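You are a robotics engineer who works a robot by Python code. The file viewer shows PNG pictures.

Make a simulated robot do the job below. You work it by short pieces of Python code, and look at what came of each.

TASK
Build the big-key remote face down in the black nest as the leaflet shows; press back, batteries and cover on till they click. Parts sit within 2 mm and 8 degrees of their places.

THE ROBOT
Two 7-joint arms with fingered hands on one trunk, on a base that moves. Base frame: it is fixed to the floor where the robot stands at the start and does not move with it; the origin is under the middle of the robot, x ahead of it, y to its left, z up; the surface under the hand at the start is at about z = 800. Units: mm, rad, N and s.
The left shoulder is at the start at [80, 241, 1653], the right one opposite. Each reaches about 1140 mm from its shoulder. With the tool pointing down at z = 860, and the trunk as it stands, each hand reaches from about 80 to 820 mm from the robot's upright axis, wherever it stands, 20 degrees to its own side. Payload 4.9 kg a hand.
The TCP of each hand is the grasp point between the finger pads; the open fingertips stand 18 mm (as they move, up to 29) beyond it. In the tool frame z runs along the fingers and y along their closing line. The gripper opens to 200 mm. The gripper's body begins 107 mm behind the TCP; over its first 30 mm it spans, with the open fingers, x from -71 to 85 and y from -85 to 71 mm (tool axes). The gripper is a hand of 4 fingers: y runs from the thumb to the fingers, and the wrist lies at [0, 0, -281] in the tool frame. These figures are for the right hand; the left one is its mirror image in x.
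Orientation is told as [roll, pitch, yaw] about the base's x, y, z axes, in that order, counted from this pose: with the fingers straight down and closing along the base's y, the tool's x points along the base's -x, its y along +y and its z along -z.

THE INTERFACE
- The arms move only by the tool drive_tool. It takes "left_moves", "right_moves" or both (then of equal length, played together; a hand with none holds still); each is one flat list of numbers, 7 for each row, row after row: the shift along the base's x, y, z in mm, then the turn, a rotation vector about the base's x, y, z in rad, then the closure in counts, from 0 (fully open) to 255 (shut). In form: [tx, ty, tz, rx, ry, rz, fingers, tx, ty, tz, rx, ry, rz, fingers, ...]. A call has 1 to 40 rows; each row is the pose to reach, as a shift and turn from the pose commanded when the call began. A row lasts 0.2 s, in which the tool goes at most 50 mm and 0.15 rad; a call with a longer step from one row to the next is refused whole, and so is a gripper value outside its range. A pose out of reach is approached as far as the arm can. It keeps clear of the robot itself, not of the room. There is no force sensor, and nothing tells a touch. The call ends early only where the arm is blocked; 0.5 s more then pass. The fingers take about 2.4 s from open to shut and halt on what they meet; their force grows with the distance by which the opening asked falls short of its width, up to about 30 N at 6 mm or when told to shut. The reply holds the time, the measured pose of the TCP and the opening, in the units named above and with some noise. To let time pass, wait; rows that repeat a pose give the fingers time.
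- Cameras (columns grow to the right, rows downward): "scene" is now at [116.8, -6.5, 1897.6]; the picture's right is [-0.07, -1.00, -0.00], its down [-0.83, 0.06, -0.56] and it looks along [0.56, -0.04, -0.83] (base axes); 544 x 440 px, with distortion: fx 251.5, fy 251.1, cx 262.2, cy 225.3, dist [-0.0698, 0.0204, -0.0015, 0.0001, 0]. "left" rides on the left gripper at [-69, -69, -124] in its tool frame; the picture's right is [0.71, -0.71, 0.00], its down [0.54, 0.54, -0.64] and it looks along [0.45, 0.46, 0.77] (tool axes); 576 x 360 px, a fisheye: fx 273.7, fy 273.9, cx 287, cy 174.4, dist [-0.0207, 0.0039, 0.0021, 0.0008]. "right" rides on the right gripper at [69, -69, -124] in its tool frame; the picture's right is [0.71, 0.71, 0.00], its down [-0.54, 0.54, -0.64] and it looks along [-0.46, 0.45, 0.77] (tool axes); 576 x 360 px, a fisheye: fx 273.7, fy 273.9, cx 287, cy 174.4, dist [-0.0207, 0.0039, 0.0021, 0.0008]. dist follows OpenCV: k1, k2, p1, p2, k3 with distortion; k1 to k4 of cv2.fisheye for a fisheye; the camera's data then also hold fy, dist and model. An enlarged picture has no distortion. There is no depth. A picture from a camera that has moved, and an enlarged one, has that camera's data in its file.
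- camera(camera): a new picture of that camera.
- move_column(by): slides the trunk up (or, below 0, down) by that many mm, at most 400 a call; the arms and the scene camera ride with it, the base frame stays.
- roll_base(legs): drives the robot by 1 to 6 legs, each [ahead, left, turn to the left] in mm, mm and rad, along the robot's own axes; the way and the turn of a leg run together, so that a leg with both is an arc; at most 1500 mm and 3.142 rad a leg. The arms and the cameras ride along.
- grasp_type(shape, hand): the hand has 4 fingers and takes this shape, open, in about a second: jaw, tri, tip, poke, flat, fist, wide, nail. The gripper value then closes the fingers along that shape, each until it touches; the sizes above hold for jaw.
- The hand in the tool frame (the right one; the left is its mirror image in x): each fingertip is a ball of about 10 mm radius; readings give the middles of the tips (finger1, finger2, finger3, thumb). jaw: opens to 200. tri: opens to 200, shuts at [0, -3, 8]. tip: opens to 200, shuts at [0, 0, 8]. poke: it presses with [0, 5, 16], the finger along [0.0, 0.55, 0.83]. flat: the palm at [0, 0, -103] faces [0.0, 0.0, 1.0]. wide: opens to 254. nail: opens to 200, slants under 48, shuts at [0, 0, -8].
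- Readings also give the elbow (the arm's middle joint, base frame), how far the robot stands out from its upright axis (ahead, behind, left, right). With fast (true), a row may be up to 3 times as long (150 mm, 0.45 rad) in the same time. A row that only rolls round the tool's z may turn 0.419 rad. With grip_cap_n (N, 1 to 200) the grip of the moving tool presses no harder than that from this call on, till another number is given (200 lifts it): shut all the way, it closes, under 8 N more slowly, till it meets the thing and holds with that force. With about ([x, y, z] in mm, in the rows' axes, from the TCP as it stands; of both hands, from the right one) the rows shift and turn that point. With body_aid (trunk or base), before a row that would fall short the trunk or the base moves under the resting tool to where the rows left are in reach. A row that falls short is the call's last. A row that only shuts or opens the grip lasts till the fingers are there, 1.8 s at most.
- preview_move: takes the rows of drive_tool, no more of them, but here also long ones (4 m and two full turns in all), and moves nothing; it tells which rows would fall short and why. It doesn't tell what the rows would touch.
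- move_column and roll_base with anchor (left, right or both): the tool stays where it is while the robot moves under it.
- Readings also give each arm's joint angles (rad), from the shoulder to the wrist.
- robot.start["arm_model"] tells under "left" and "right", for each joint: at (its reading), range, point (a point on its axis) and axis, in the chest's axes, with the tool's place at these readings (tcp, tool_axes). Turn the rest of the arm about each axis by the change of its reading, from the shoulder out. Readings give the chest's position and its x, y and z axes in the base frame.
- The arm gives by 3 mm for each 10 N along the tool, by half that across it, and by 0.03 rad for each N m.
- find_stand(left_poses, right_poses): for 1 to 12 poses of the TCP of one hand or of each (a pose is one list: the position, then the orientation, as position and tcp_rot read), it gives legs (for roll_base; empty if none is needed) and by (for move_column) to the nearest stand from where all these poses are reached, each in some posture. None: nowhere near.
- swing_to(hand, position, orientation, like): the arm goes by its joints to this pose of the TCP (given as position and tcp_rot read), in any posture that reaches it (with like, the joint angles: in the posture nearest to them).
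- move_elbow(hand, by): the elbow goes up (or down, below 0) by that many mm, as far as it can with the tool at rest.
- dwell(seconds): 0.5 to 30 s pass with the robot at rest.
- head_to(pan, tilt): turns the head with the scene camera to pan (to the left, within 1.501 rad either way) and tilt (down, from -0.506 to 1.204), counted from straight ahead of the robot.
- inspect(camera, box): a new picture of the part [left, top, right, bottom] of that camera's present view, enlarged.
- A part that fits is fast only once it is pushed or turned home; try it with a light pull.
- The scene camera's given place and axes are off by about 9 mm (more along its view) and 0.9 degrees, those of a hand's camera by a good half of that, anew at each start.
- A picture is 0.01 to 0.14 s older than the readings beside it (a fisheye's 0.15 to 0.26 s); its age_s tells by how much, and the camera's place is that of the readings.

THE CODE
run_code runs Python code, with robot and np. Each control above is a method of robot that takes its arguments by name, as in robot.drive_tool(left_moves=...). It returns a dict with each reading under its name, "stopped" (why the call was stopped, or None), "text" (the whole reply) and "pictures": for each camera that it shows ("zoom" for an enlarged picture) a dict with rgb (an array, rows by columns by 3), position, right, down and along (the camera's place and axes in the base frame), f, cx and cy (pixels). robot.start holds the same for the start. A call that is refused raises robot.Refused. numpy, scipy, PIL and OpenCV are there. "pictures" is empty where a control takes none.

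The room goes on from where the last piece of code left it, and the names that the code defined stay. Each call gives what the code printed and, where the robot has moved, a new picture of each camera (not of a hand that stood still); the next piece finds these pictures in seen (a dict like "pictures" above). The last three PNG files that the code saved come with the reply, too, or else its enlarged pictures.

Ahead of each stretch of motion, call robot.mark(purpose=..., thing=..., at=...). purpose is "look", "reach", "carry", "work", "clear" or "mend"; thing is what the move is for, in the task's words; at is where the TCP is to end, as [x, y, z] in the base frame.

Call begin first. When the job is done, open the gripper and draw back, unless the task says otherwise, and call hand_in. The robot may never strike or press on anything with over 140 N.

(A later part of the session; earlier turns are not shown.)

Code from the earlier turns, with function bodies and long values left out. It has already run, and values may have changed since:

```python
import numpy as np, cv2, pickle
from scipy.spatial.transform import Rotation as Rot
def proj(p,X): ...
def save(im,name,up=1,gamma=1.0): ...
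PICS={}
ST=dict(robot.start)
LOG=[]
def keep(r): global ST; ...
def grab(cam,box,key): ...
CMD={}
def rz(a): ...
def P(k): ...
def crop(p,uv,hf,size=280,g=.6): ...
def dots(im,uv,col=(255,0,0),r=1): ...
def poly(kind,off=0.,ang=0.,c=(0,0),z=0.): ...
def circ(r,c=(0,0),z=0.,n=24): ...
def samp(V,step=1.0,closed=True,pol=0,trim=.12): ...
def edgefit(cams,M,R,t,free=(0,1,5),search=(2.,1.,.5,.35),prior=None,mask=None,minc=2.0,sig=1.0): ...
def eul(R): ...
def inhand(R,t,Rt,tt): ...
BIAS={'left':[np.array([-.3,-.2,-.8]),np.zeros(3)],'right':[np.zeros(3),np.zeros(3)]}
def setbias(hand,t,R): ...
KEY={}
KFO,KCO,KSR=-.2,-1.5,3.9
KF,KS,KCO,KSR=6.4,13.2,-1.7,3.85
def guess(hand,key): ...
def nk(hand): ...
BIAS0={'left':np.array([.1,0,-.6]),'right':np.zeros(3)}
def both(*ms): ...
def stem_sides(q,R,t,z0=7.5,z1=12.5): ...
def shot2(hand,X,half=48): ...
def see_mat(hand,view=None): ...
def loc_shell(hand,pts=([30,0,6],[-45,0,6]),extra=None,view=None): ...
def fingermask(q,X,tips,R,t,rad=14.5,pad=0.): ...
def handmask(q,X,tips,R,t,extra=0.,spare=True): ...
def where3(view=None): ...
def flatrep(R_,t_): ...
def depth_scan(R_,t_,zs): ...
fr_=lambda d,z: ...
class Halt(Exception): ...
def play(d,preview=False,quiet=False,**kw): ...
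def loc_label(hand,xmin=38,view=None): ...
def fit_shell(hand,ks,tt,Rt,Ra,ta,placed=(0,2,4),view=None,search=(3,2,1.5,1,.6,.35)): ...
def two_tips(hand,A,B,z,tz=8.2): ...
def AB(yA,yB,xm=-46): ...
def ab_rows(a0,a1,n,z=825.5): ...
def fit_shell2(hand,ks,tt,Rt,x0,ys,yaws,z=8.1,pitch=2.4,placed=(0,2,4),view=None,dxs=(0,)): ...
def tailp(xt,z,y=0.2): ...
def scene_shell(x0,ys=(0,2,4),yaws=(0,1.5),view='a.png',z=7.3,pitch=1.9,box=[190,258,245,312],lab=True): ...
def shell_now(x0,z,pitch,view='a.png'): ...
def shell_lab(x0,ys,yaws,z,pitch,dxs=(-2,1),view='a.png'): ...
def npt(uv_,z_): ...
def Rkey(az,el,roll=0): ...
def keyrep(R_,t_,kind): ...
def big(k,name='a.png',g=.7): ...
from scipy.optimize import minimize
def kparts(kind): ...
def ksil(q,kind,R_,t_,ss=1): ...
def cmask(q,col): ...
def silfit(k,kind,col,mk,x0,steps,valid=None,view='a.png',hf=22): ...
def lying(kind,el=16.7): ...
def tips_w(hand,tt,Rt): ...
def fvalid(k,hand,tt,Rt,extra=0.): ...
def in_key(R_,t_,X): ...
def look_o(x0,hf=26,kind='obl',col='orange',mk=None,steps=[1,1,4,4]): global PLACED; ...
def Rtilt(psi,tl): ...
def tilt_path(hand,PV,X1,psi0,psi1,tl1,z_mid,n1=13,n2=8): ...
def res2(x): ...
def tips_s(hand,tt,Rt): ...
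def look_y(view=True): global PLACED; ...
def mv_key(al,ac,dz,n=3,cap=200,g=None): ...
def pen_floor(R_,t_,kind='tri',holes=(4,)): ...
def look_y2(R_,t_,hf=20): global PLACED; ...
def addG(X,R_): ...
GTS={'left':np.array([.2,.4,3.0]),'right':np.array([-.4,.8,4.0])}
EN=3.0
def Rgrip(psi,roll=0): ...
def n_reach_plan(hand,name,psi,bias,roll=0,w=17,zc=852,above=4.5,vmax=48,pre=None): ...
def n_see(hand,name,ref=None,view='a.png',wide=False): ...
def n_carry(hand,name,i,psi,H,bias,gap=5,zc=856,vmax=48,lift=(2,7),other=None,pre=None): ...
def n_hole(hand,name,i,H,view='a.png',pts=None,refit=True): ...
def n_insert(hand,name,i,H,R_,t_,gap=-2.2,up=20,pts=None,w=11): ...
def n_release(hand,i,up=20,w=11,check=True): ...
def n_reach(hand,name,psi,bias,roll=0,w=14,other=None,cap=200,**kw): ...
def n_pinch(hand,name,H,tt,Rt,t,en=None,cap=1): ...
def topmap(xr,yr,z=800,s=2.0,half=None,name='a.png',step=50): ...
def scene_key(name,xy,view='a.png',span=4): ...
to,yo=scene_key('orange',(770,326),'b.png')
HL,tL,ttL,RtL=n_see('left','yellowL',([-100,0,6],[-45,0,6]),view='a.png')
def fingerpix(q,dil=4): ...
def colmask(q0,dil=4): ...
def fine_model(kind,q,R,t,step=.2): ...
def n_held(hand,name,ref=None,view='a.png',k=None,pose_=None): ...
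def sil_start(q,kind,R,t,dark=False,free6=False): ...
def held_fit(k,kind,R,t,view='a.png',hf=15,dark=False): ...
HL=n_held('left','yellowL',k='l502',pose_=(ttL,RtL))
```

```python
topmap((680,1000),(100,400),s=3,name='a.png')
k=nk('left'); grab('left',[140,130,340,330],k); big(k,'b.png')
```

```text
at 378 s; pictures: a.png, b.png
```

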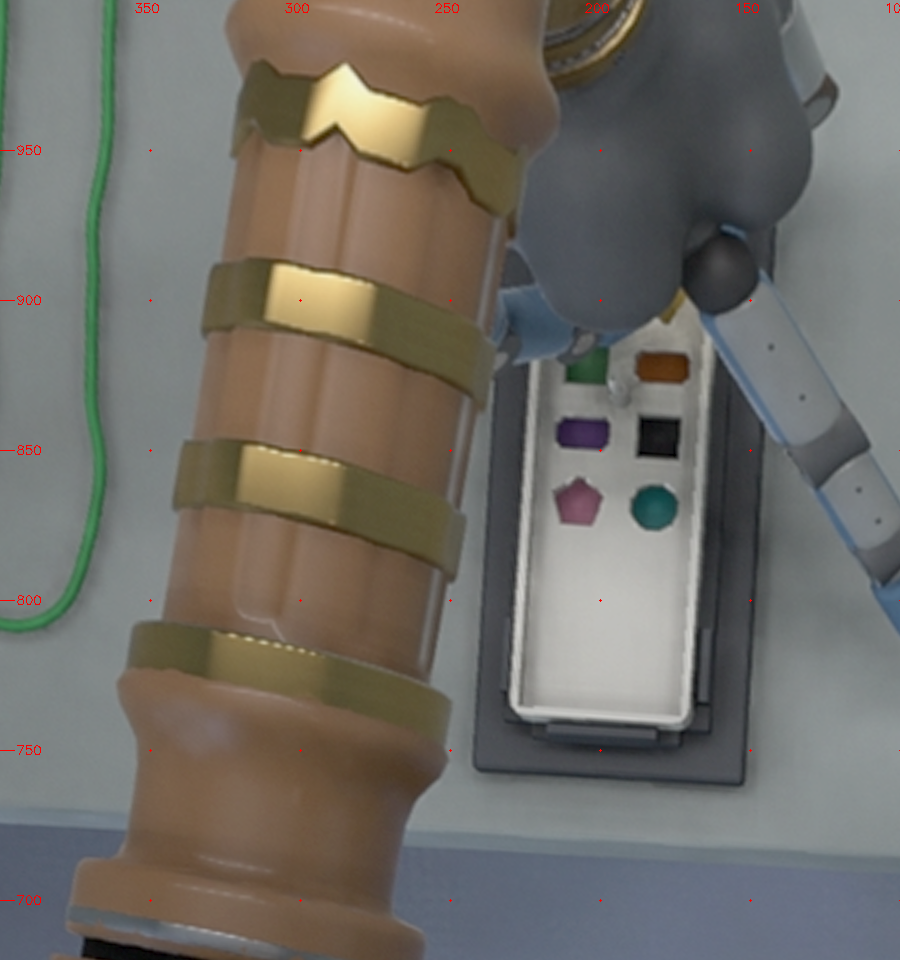

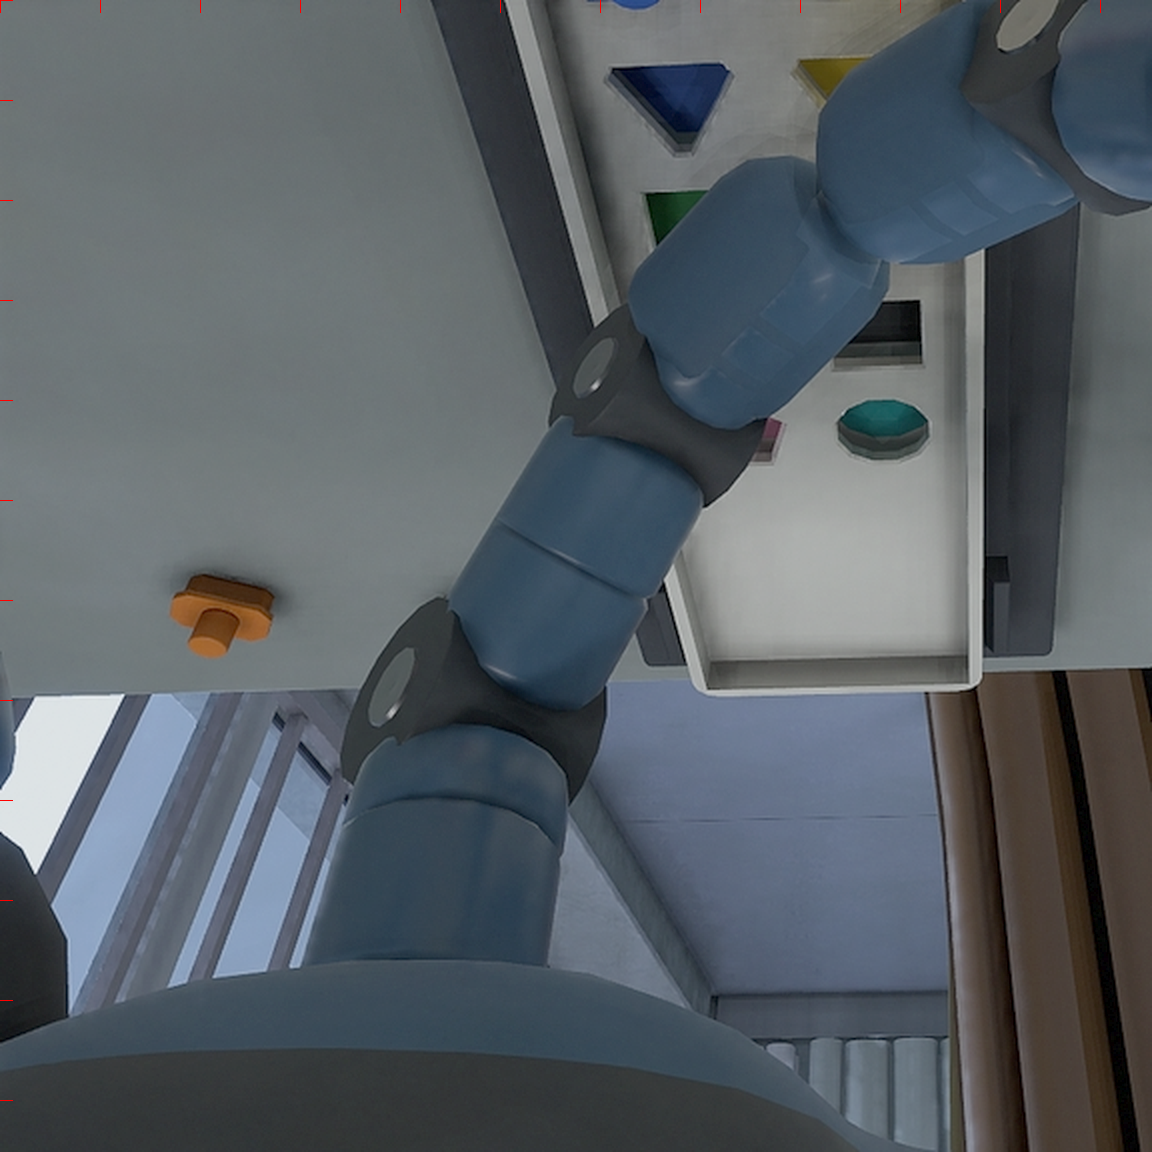

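```python
KEY['yellowL'].update(t=np.array([761.0,273.6,799.45]),yaw=188.4)
pl,tg=n_reach_plan('left','yellowL',50,(1.6,-1.6,-2.2),w=14,zc=856,above=12)
robot.mark(purpose='mend',thing='yellow key',at=[float(v) for v in tg]); play({'left':pl},grip_cap_n=200)
HL,tL,ttL,RtL=n_see('left','yellowL',([-100,0,6],[-45,0,6]),view='a.png',wide=True)
```

```text
left t 380.4 pos [758.9 270.7 824.6] err [-0.93 -4.4  -2.25] rpy [-0.06 -0.06 49.9 ] rerr [ 0.01 -0.08 -0.1 ] w 14.0 q [-0.182, -0.382, 0.152, 1.983, 0.056, -1.602, 2.482] chestz 1561.8
  tips [[-145.6, -0.2, -12.7], [0.5, 16.5, -8.0], [143.0, -0.5, -11.0], [0.0, -17.0, -8.2]]
shell seen off by [ 0.52 -3.01 -0.55] [ 0.13 -0.16 -0.16] {'n': 537, 'med': 0.041, 'inl': 1.0}
bias [ 0.5  -0.51 -1.93] [-0.09  0.13  0.08]
yellowL was [761.   273.6  799.45] 188.4 now [760.99 273.54 799.45] 187.0 {'n': 70, 'med': 0.035, 'inl': 0.94, 'score': 3.69} in tool [ 0.31 -1.19 25.47] | by size [ 0.26 -1.27 25.32]
G in key frame [-1.1  1.1 22.5]
at 380 s; pictures: scene, left, a.png
```

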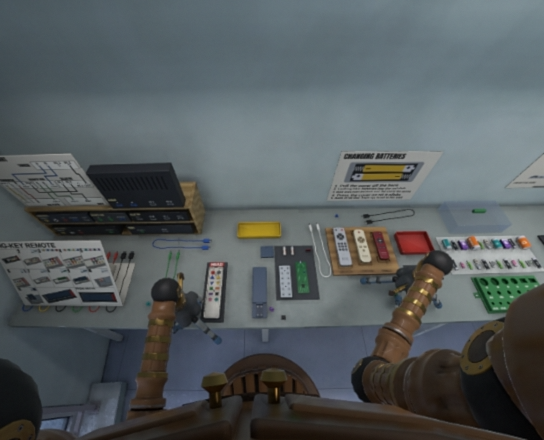

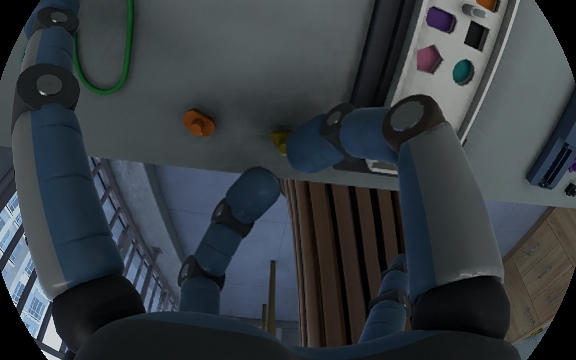

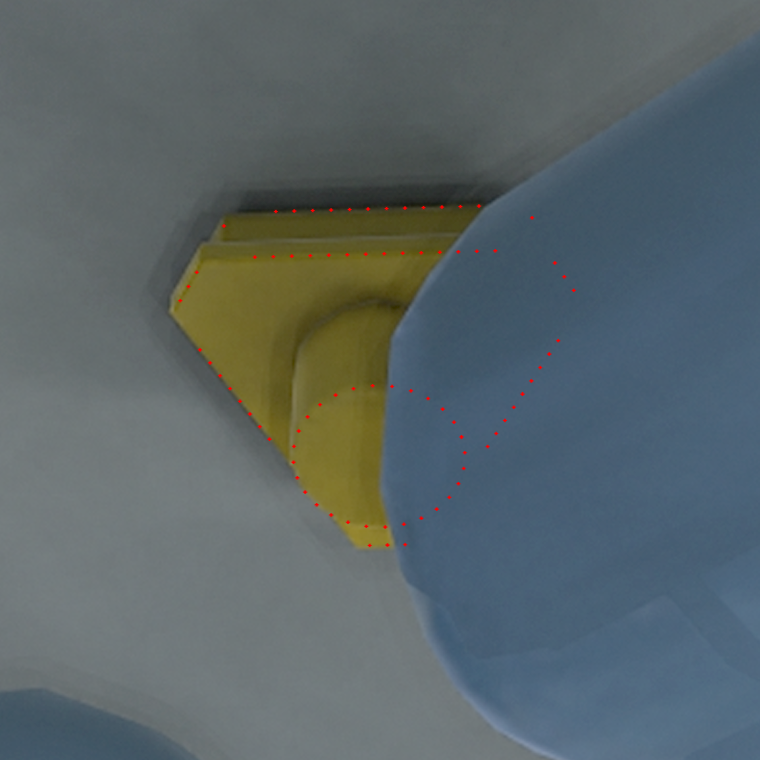

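```python
def n_pinch(hand,name,H,tt,Rt,t,en=None,cap=1,purpose='reach'):
    en=EN if en is None else en
    p0,Rc,g=CMD[hand]; d=t+[0,0,13.2-en]-(tt+Rt@GTS[hand]); tg=p0+d; print('centring by',d); lat=np.r_[d[:2],0]; big_=np.linalg.norm(lat)>3
    robot.mark(purpose=purpose,thing=name.rstrip('NRFL')+' key',at=[float(v) for v in tg])
    play({hand:([(p0+lat*.7+[0,0,d[2]*.1],Rc,g)] if big_ else [])+[(p0+lat+[0,0,d[2]*.45],Rc,g),(p0+lat+[0,0,d[2]*.92],Rc,g),(tg,Rc,g),(tg,Rc,255),(tg,Rc,255),(tg,Rc,255)]},grip_cap_n=cap)
n_pinch('left','yellowL',HL,ttL,RtL,tL,en=3.8,purpose='mend')
HL=n_held('left','yellowL',([-100,0,6],[-45,0,6]))
```

```text
centring by [  1.1   -1.14 -13.08]
left t 382.6 pos [761.4 270.3 810.7] err [ 0.46 -3.65 -3.07] rpy [-0.06 -0.06 49.9 ] rerr [ 0.01 -0.08 -0.1 ] w 3.2 q [-0.18, -0.375, 0.148, 1.948, 0.054, -1.574, 2.482] chestz 1561.8
  tips [[-141.9, 0.0, -10.2], [0.2, 10.5, -7.8], [141.6, -0.1, -10.1], [-0.2, -11.0, -7.6]]
shell seen off by [-1.29 -1.75 -0.63] [ 0.06 -0.03 -0.21] {'n': 511, 'med': 0.04, 'inl': 0.99}
bias [ 1.46 -0.78 -1.79] [-0.05  0.03  0.07]
silhouette [0.02 0.34 1.19] cost 1.5
edges [-0.19 -0.    0.  ] -1.0 {'n': 142, 'med': 0.019, 'inl': 0.99}
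yellowL in tool [ 0.45  1.66 12.53] yaw -172.9
at 383 s; pictures: scene, left, a.png
```

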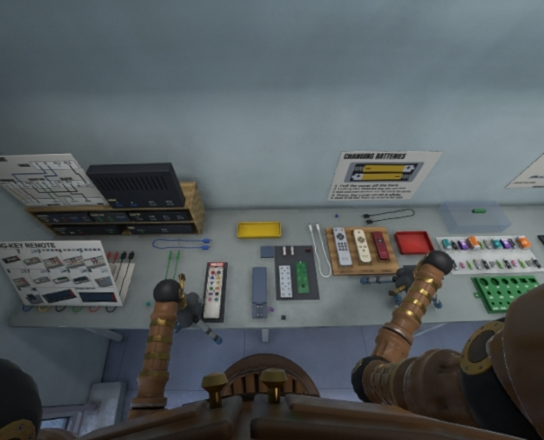

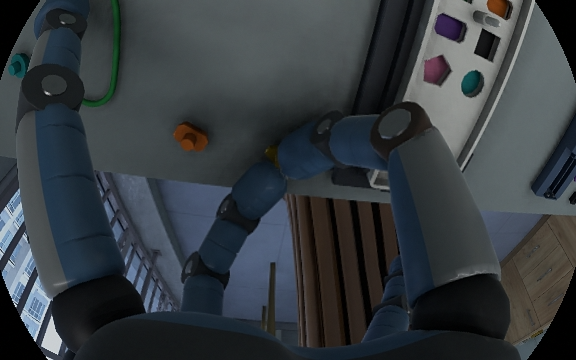

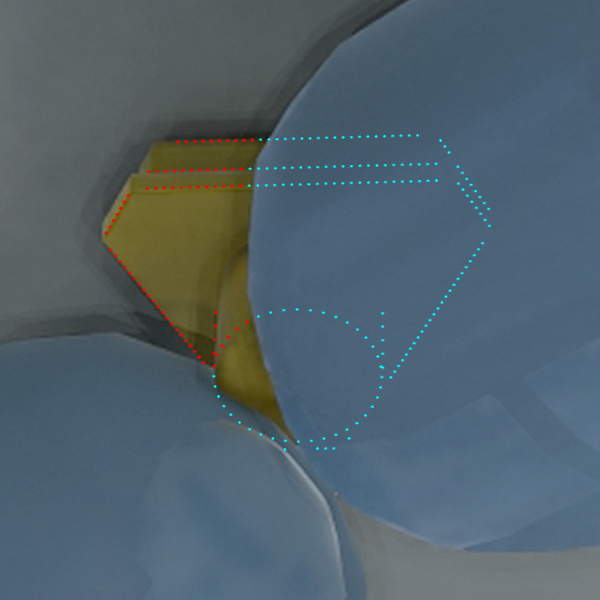

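```python
last=None
for s in LOG:
    for hd in ('left','right'):
        if s.get(hd+'_shape')=='nail' and s[hd+'_gripper_width']<6:
            row=(hd,s[hd+'_gripper_width'],np.round(s[hd+'_position']).tolist(),s[hd+'_fingertips'][1],s[hd+'_fingertips'][3])
            if last is None or row[0]!=last[0] or abs(row[1]-last[1])>.5 or np.linalg.norm(np.array(row[2])-last[2])>15: print(s['clock'],*row)
            last=row
k=nk('left'); grab('left',[245,135,305,195],k); big(k,'b.png')
```

```text
319.2 left 1.3 [895.0, 199.0, 828.0] [-0.5, 9.5, -9.1] [-0.1, -10.3, -8.1]
341.4 right 1.1 [762.0, -270.0, 816.0] [0.6, 9.1, -7.5] [0.1, -10.3, -8.9]
346.5 right 1.4 [918.0, 171.0, 836.0] [0.6, 9.1, -7.5] [0.1, -10.3, -8.9]
358.9 right 1.1 [836.0, 70.0, 814.0] [0.2, 9.8, -8.2] [-0.3, -10.2, -8.0]
362.4 right 0.7 [942.0, 169.0, 836.0] [-0.4, 10.0, -6.7] [-0.3, -10.2, -8.0]
376.0 left 3.1 [761.0, 270.0, 812.0] [-0.1, 10.4, -8.7] [0.0, -10.8, -8.2]
378.4 left 0.2 [895.0, 174.0, 834.0] [0.0, 7.9, -8.2] [0.7, -9.7, -7.2]
382.6 left 3.2 [761.0, 270.0, 811.0] [0.2, 10.5, -7.8] [-0.2, -11.0, -7.6]
at 383 s; pictures: b.png
```

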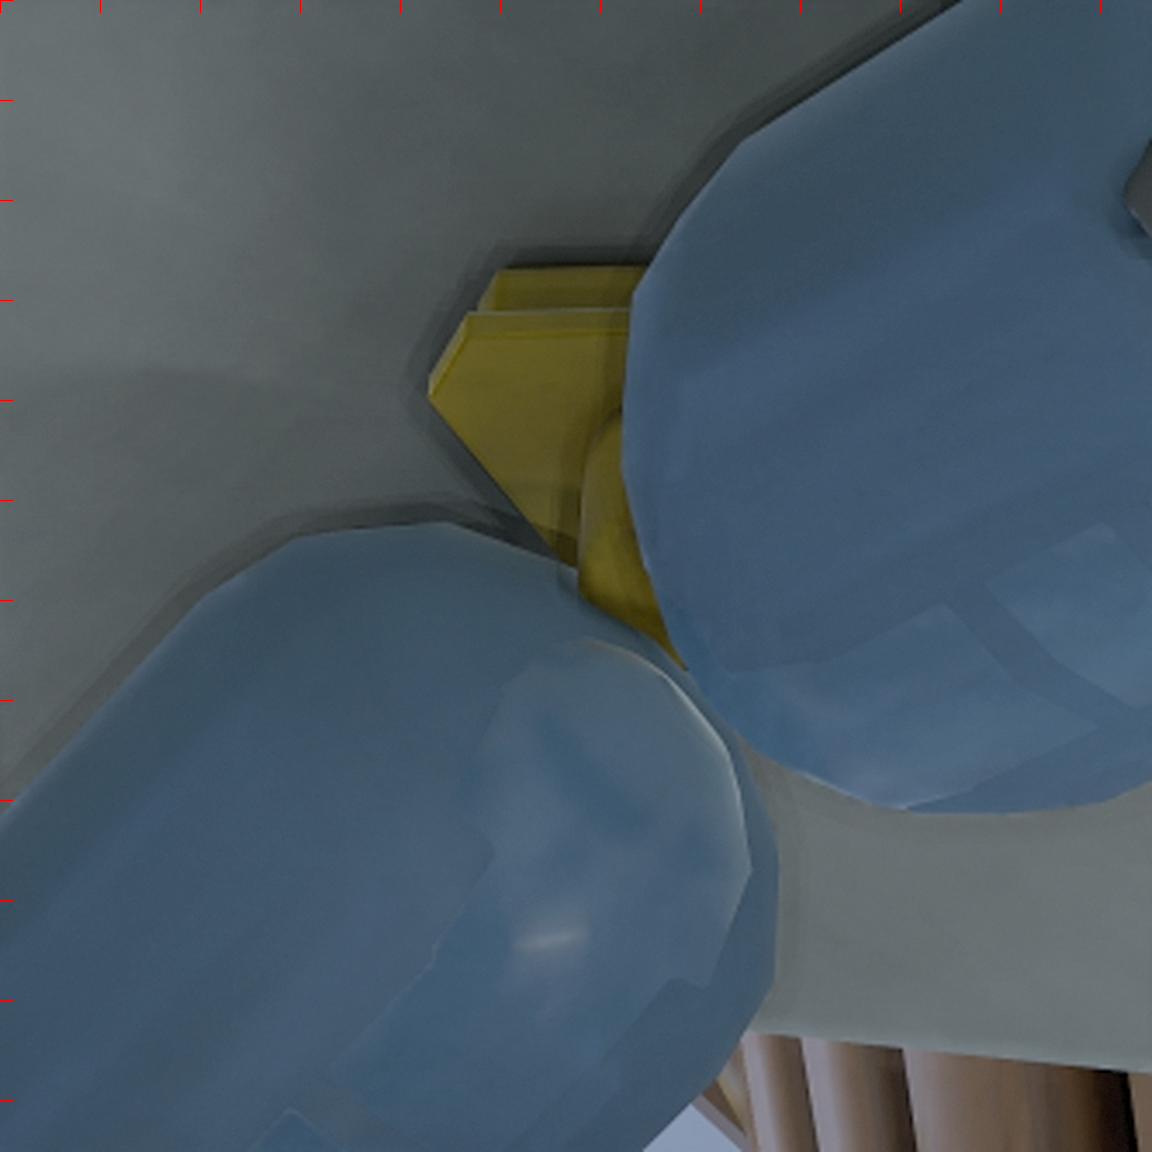

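```python
kA=k
p0,Rc,g=CMD['left']; robot.mark(purpose='carry',thing='yellow key',at=[float(v) for v in p0+[0,0,2.1]])
play({'left':[(p0+[0,0,z_],Rc,255) for z_ in (.7,1.4,2.1,2.1)]},grip_cap_n=1)
k=nk('left'); grab('left',[245,135,305,195],k); save(np.hstack([(255*(PICS[k_]['rgb']/255.)**.6).astype(np.uint8) for k_ in (kA,k)]),'b.png')
```

```text
left t 383.9 pos [760.5 270.7 814.3] err [-0.44 -3.25 -1.57] rpy [-0.06 -0.06 49.9 ] rerr [ 0.01 -0.08 -0.1 ] w 0.2 q [-0.18, -0.377, 0.148, 1.955, 0.054, -1.578, 2.482] chestz 1561.9
  tips [[-143.4, -0.6, -10.6], [0.4, 11.3, -7.1], [145.1, 0.2, -12.0], [0.1, -9.4, -7.4]]
at 384 s; pictures: scene, left, b.png
```

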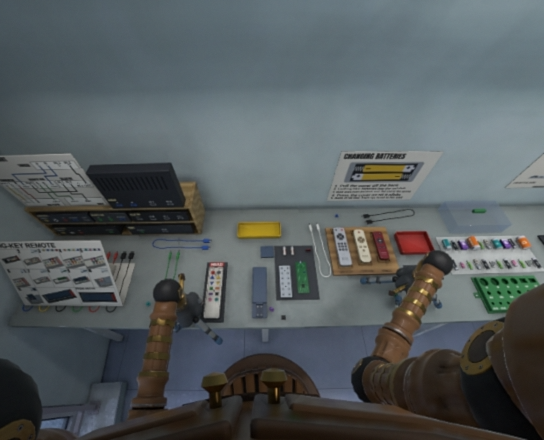

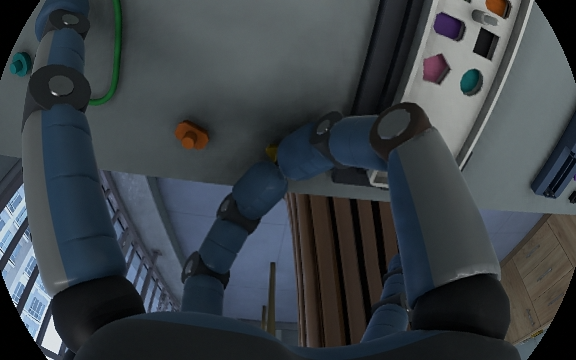

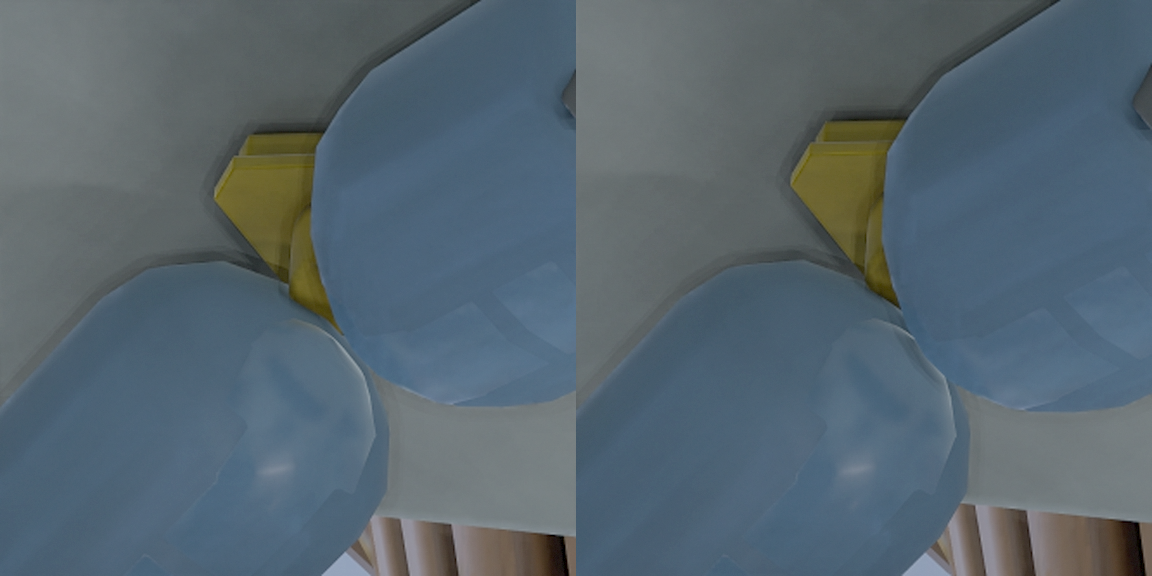

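```python
KEY['yellowL'].update(t=np.array([760.85,273.9,799.45]),yaw=187.2)
HL=n_held('left','yellowL',([-100,0,6],[-45,0,6]))
r=keep(robot.dwell(seconds=.5)) if False else None
print(ST['left_gripper_width'],ST['left_fingertips'])
```

```text
shell seen off by [-0.47 -2.12  0.67] [ 0.11 -0.06 -0.22] {'n': 516, 'med': 0.038, 'inl': 0.99}
bias [ 1.13 -0.67 -2.56] [-0.05  0.02  0.07]
silhouette [ 0.02  0.21 -0.01] cost 0.7
edges [-0.15 -0.03  0.  ] -0.4 {'n': 147, 'med': 0.016, 'inl': 0.98}
yellowL in tool [ 0.24  1.54 13.86] yaw -173.2
0.2 [[-143.4, -0.6, -10.6], [0.4, 11.3, -7.1], [145.1, 0.2, -12.0], [0.1, -9.4, -7.4]]
at 384 s; pictures: a.png
```

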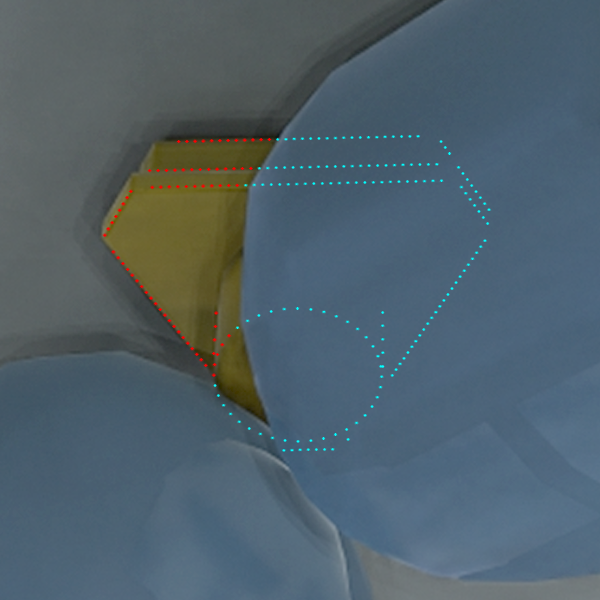

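```python
def lift_test(hand,steps=(.7,1.5,2.5,4,6),view='b.png',cap=1):
    box=[245,135,305,195] if hand=='left' else [265,135,325,195]
    kA=nk(hand); grab(hand,box,kA); p0,Rc,g=CMD[hand]
    play({hand:[(p0+[0,0,z_],Rc,255) for z_ in steps]},grip_cap_n=cap)
    k=nk(hand); grab(hand,box,k); save(np.hstack([(255*(PICS[k_]['rgb']/255.)**.6).astype(np.uint8) for k_ in (kA,k)]),view)
lift_test('left')
```

```text
left t 385.2 pos [761.4 270.3 818.9] err [ 0.46 -3.65 -2.97] rpy [-0.06 -0.06 49.9 ] rerr [ 0.01 -0.08 -0.1 ] w 2.3 q [-0.178, -0.375, 0.148, 1.965, 0.054, -1.59, 2.48] chestz 1561.8
  tips [[-139.1, -0.1, -6.9], [0.3, 10.5, -7.8], [144.5, -1.1, -10.5], [-0.4, -10.1, -8.8]]
at 385 s; pictures: scene, left, b.png
```

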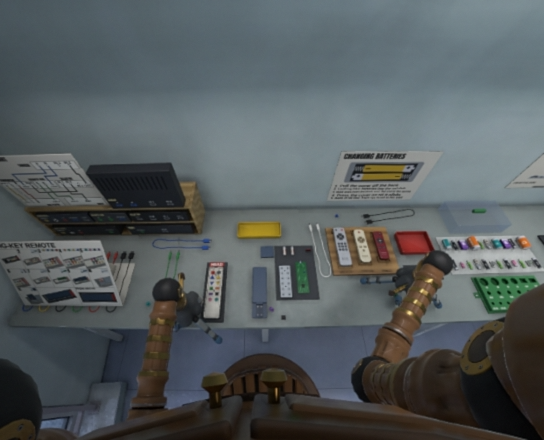

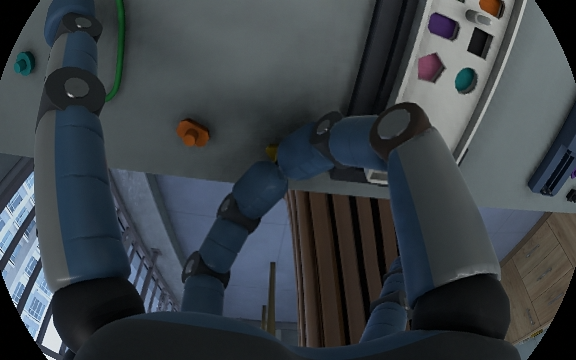

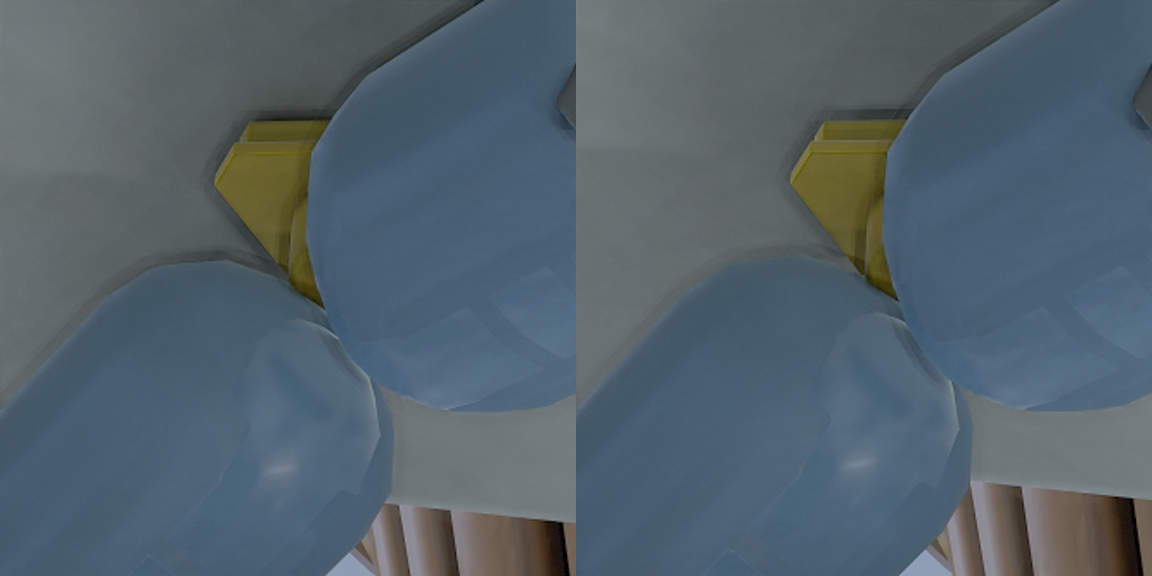

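```python
n_carry('left','yellowL',5,42,HL,(1.65,-1.3,-1.2),zc=854,lift=(4,))
R_,t_,tt,Rt,k=n_hole('left','yellowL',5,HL)
```

```text
to [895.24 175.89 836.  ] [ 0.    0.   40.05]
left t 387.4 pos [894.4 170.6 832.9] err [-0.84 -5.29 -3.1 ] rpy [ 0.23 -0.17 39.82] rerr [ 0.29  0.02 -0.23] w 2.3 q [-0.269, -0.054, 0.063, 1.728, -0.002, -1.672, 2.47] chestz 1563.5
  tips [[-139.1, -0.1, -6.9], [0.3, 10.5, -7.8], [144.5, -1.1, -10.5], [-0.4, -10.1, -8.8]]
10 rows
shell seen off by [-0.42 -1.24 -0.81] [ 0.09 -0.09 -0.19] {'n': 380, 'med': 0.037, 'inl': 0.96}
bias [ 1.39 -1.94 -1.28] [ 0.2   0.13 -0.05]
as gripped key vs hole: xyz [-0.25 -0.61  4.93] yaw -0.1 lean [ 0.12 -0.25]
at 387 s; pictures: scene, left, a.png
```

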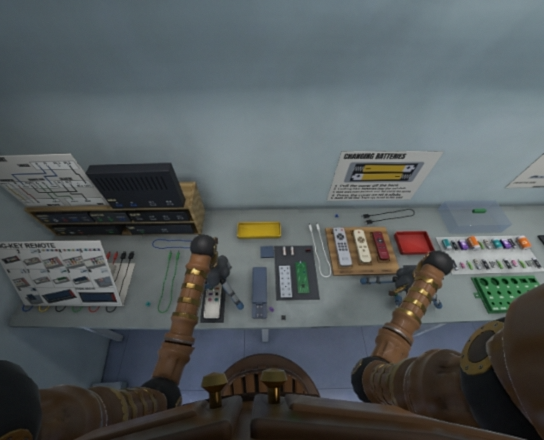

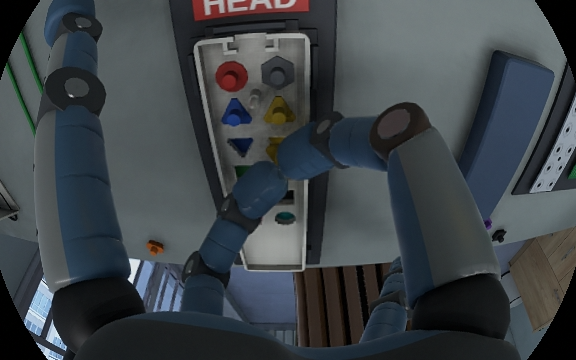

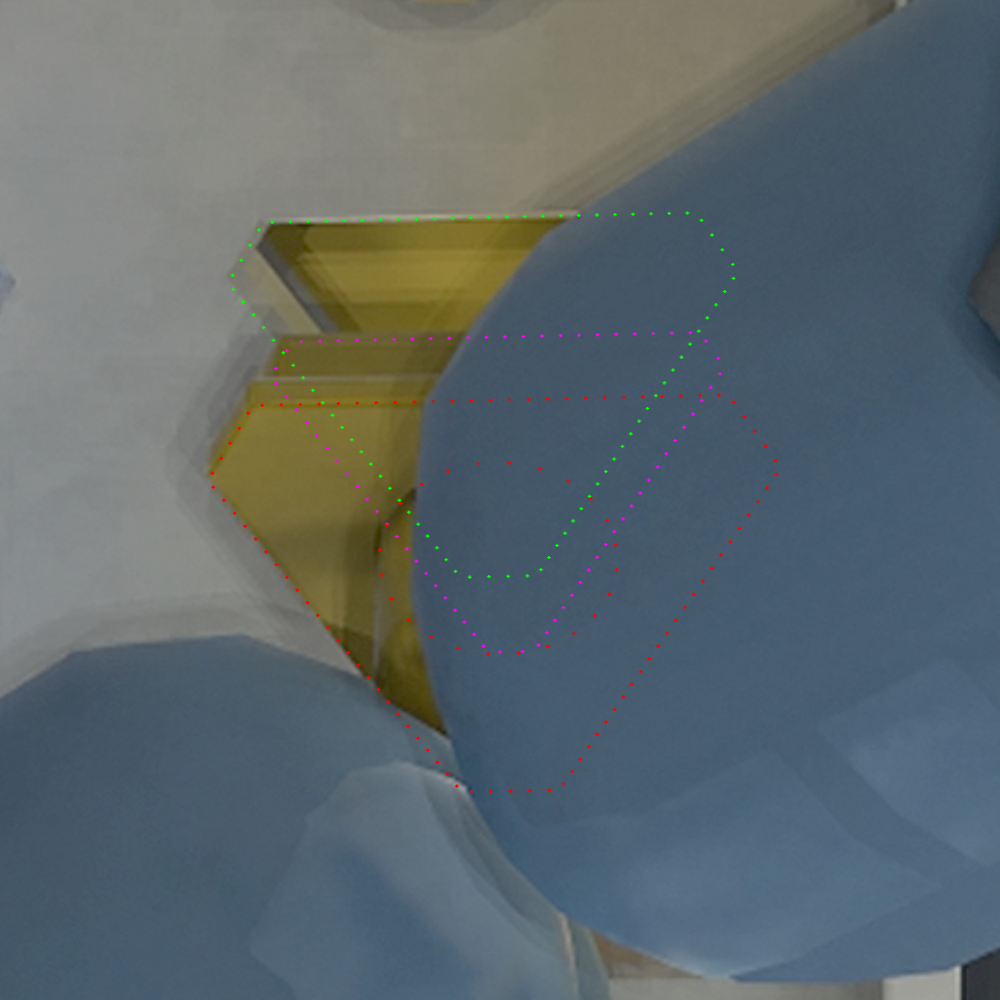

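```python
R_,t_,tt,Rt,k=n_insert('left','yellowL',5,HL,R_,t_,gap=-2.5)
```

```text
shell seen off by [-0.43 -1.64 -0.15] [ 0.06 -0.11 -0.19] {'n': 383, 'med': 0.041, 'inl': 0.97}
bias [ 1.62 -2.   -2.09] [ 0.16  0.09 -0.09]
as gripped key vs hole: xyz [ 0.24 -0.06  0.19] yaw -0.0 lean [ 0.07 -0.2 ]
shell seen off by [ 0.06 -1.58 -0.84] [ 0.04 -0.07 -0.09] {'n': 386, 'med': 0.036, 'inl': 0.94}
bias [ 1.14 -2.56 -2.09] [ 0.2   0.08 -0.27]
as gripped key vs hole: xyz [-0.21 -0.63 -2.49] yaw -0.2 lean [ 0.07 -0.24]
at 390 s; pictures: scene, left, a.png, b.png
```

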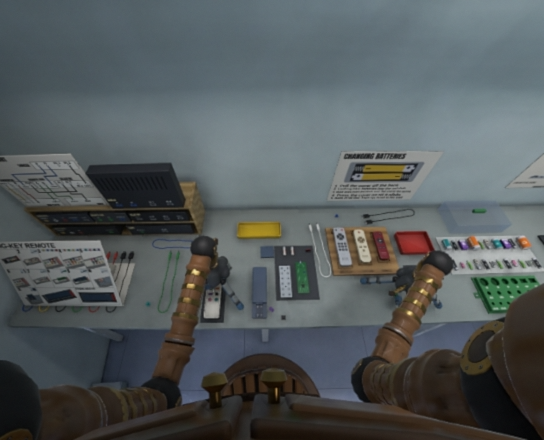

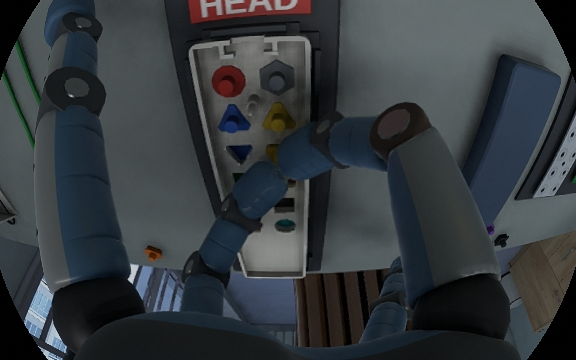

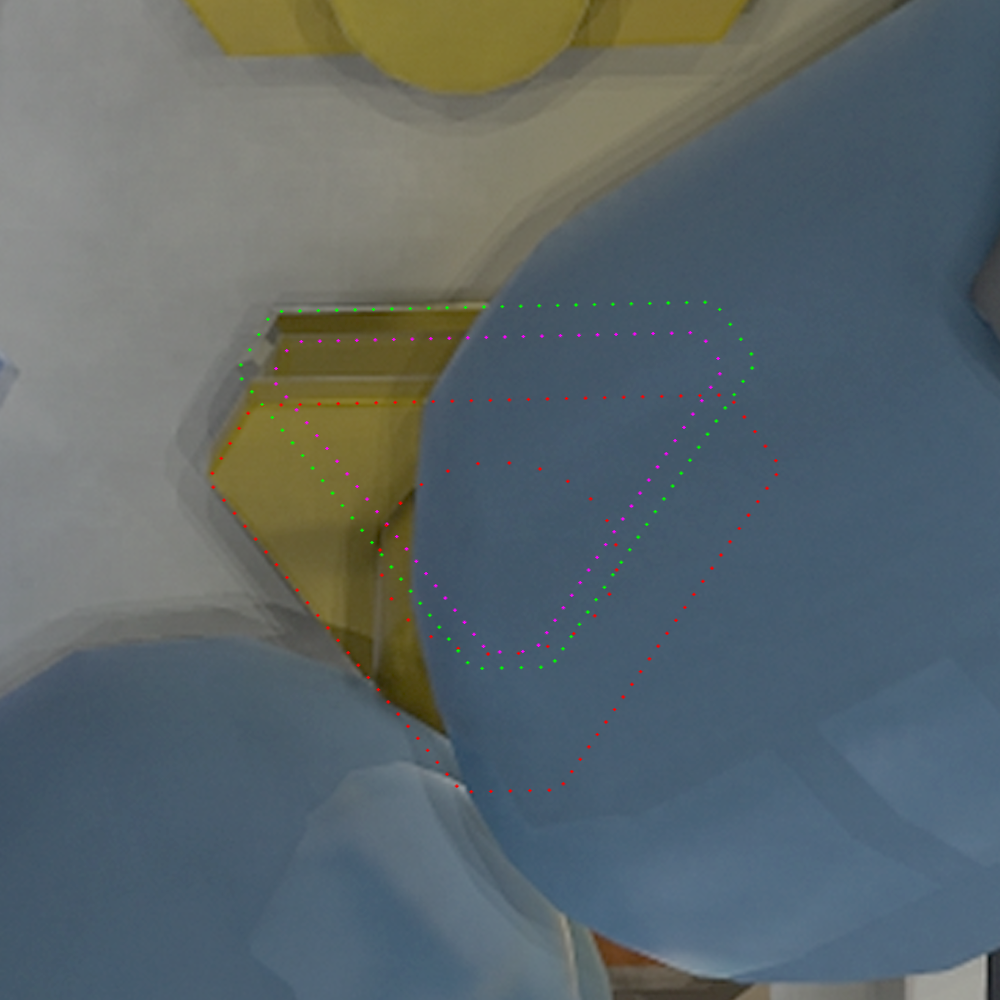

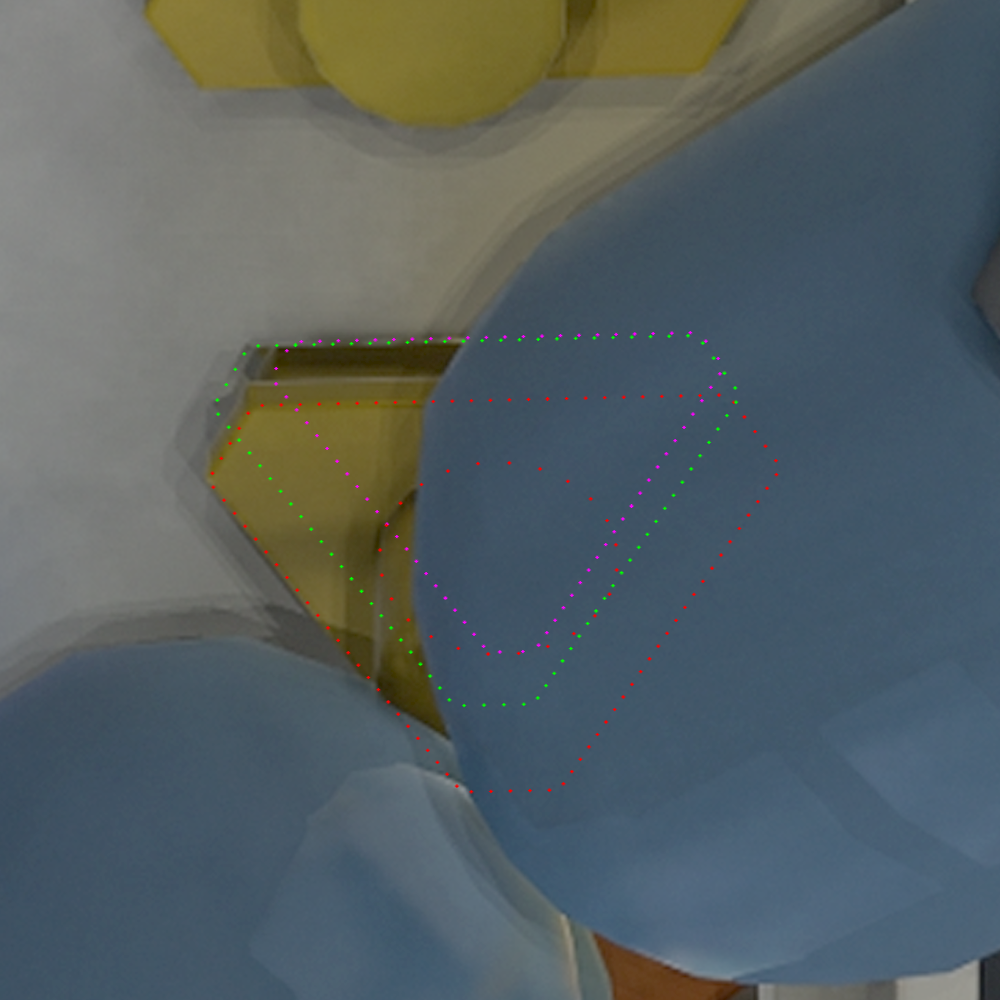

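```python
n_release('left',5)
```

```text
shell seen off by [-0.19 -2.17  0.92] [ 0.   -0.02 -0.01] {'n': 481, 'med': 0.032, 'inl': 0.96}
bias [ 1.12 -1.45 -3.39] [ 0.26  0.   -0.28]
yelD {'n': 165, 'med': 0.012, 'inl': 0.99} key vs hole: xyz [ 0.17 -0.25 -5.  ] yaw -1.3 lean [0. 0.]
yelD {'n': 164, 'med': 0.014, 'inl': 0.99} key vs hole: xyz [ 0.17 -0.24 -5.  ] yaw -1.3 lean [0. 0.]
at 392 s; pictures: scene, left, c.png
```

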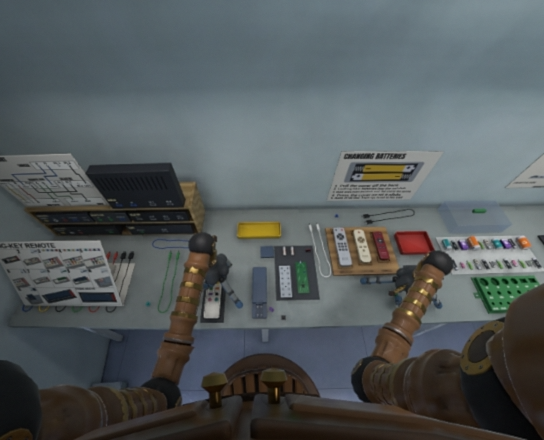

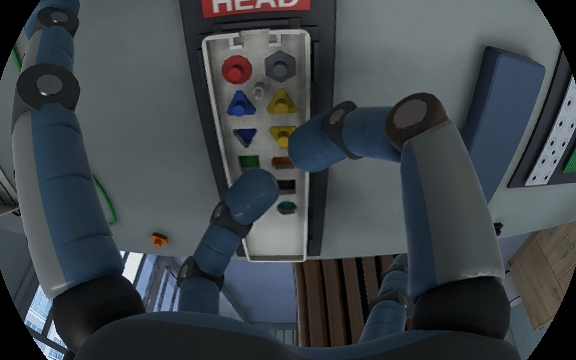

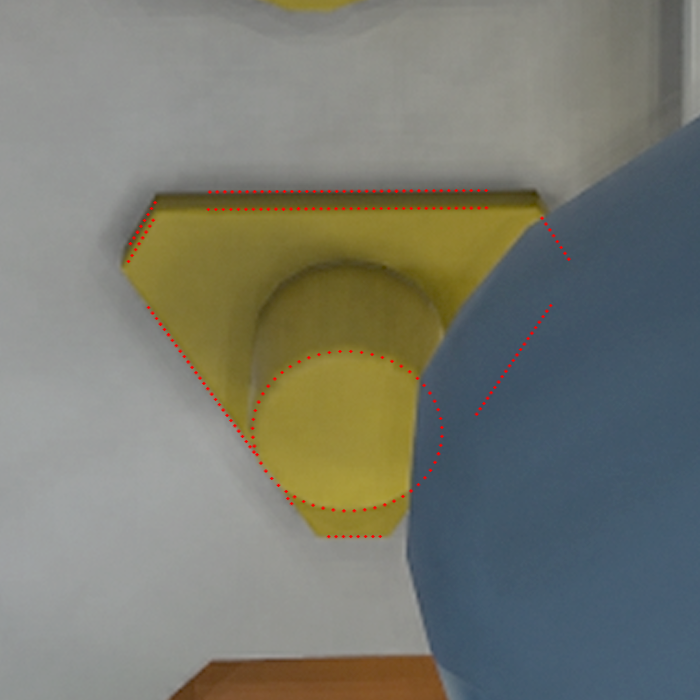

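```python
GTS['left']=np.array([.3,1.2,3.6])
n_reach('left','orange',-105,(0,-1.5,-2.6),w=14,zc=860,above=8)
HL,tL,ttL,RtL=n_see('left','orange',([-45,0,6],[30,0,6]),view='a.png',wide=True)
```

```text
left t 397.4 pos [769.4 324.9 820.5] err [ 0.26 -3.74 -3.35] rpy [   0.06   -0.11 -105.14] rerr [-0.13 -0.03 -0.14] w 13.7 q [-0.534, -0.412, 0.499, 1.944, 0.194, -1.574, -0.194] chestz 1563.3
  tips [[-146.4, -0.2, -12.5], [0.0, 16.9, -8.4], [145.7, 0.3, -13.1], [0.4, -16.1, -7.9]]
25 rows
shell seen off by [  28.4  -104.51 -219.76] [-6.93  0.02  0.09] {'n': 90, 'med': 0.09, 'inl': 0.52}
bias [-28.38  72.91 243.78] [ 6.87 -0.06 -0.24]
orange was [770.38 327.12 799.45] 148.7 now [765.1  329.13 799.45] 181.3 {'n': 30, 'med': 0.207, 'inl': 0.37, 'score': 1.25} in tool [-94.    50.49 257.63] | by size [-93.65  50.35 257.26]
G in key frame [-23.1  72.8 264.6]
at 397 s; pictures: scene, left, a.png
```

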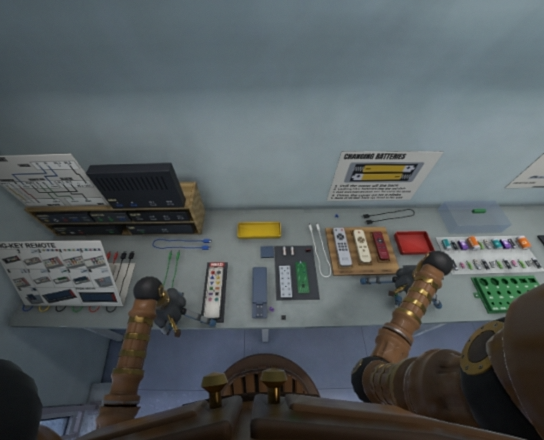

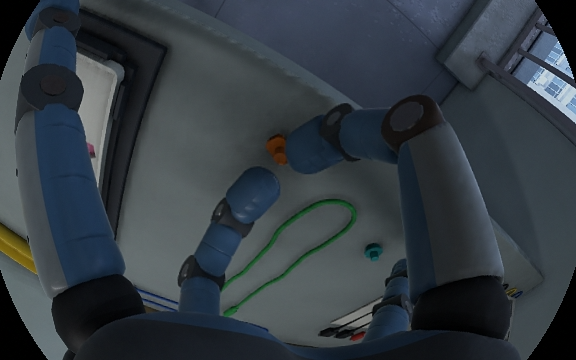

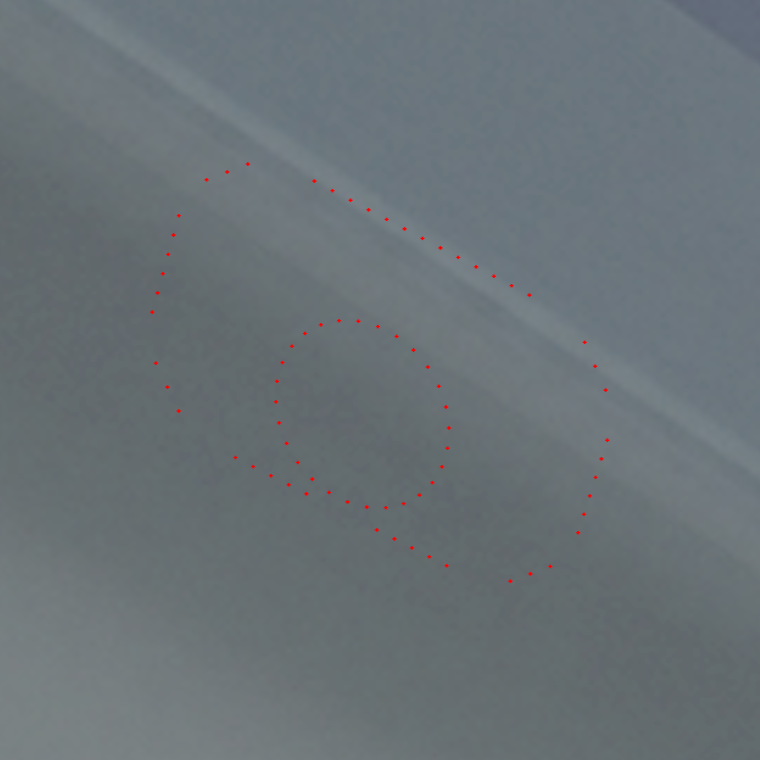

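```python
BIAS['left']=[np.array([0,-1.5,-2.6]),np.zeros(3)]; KEY['orange'].update(t=to.copy(),yaw=yo)
HL,tL,ttL,RtL=n_see('left','orange',None,view='a.png',wide=True)
```

```text
bias [-0.29 -2.62 -3.18] [-0.06 -0.06 -0.15]
orange was [770.38 327.12 799.45] 148.7 now [772.51 326.07 799.45] 149.0 {'n': 74, 'med': 0.052, 'inl': 0.93, 'score': 3.88} in tool [ 1.02  3.5  21.22] | by size [ 1.43  4.05 22.22]
G in key frame [-2.4 -0.1 17.6]
at 397 s; pictures: a.png
```

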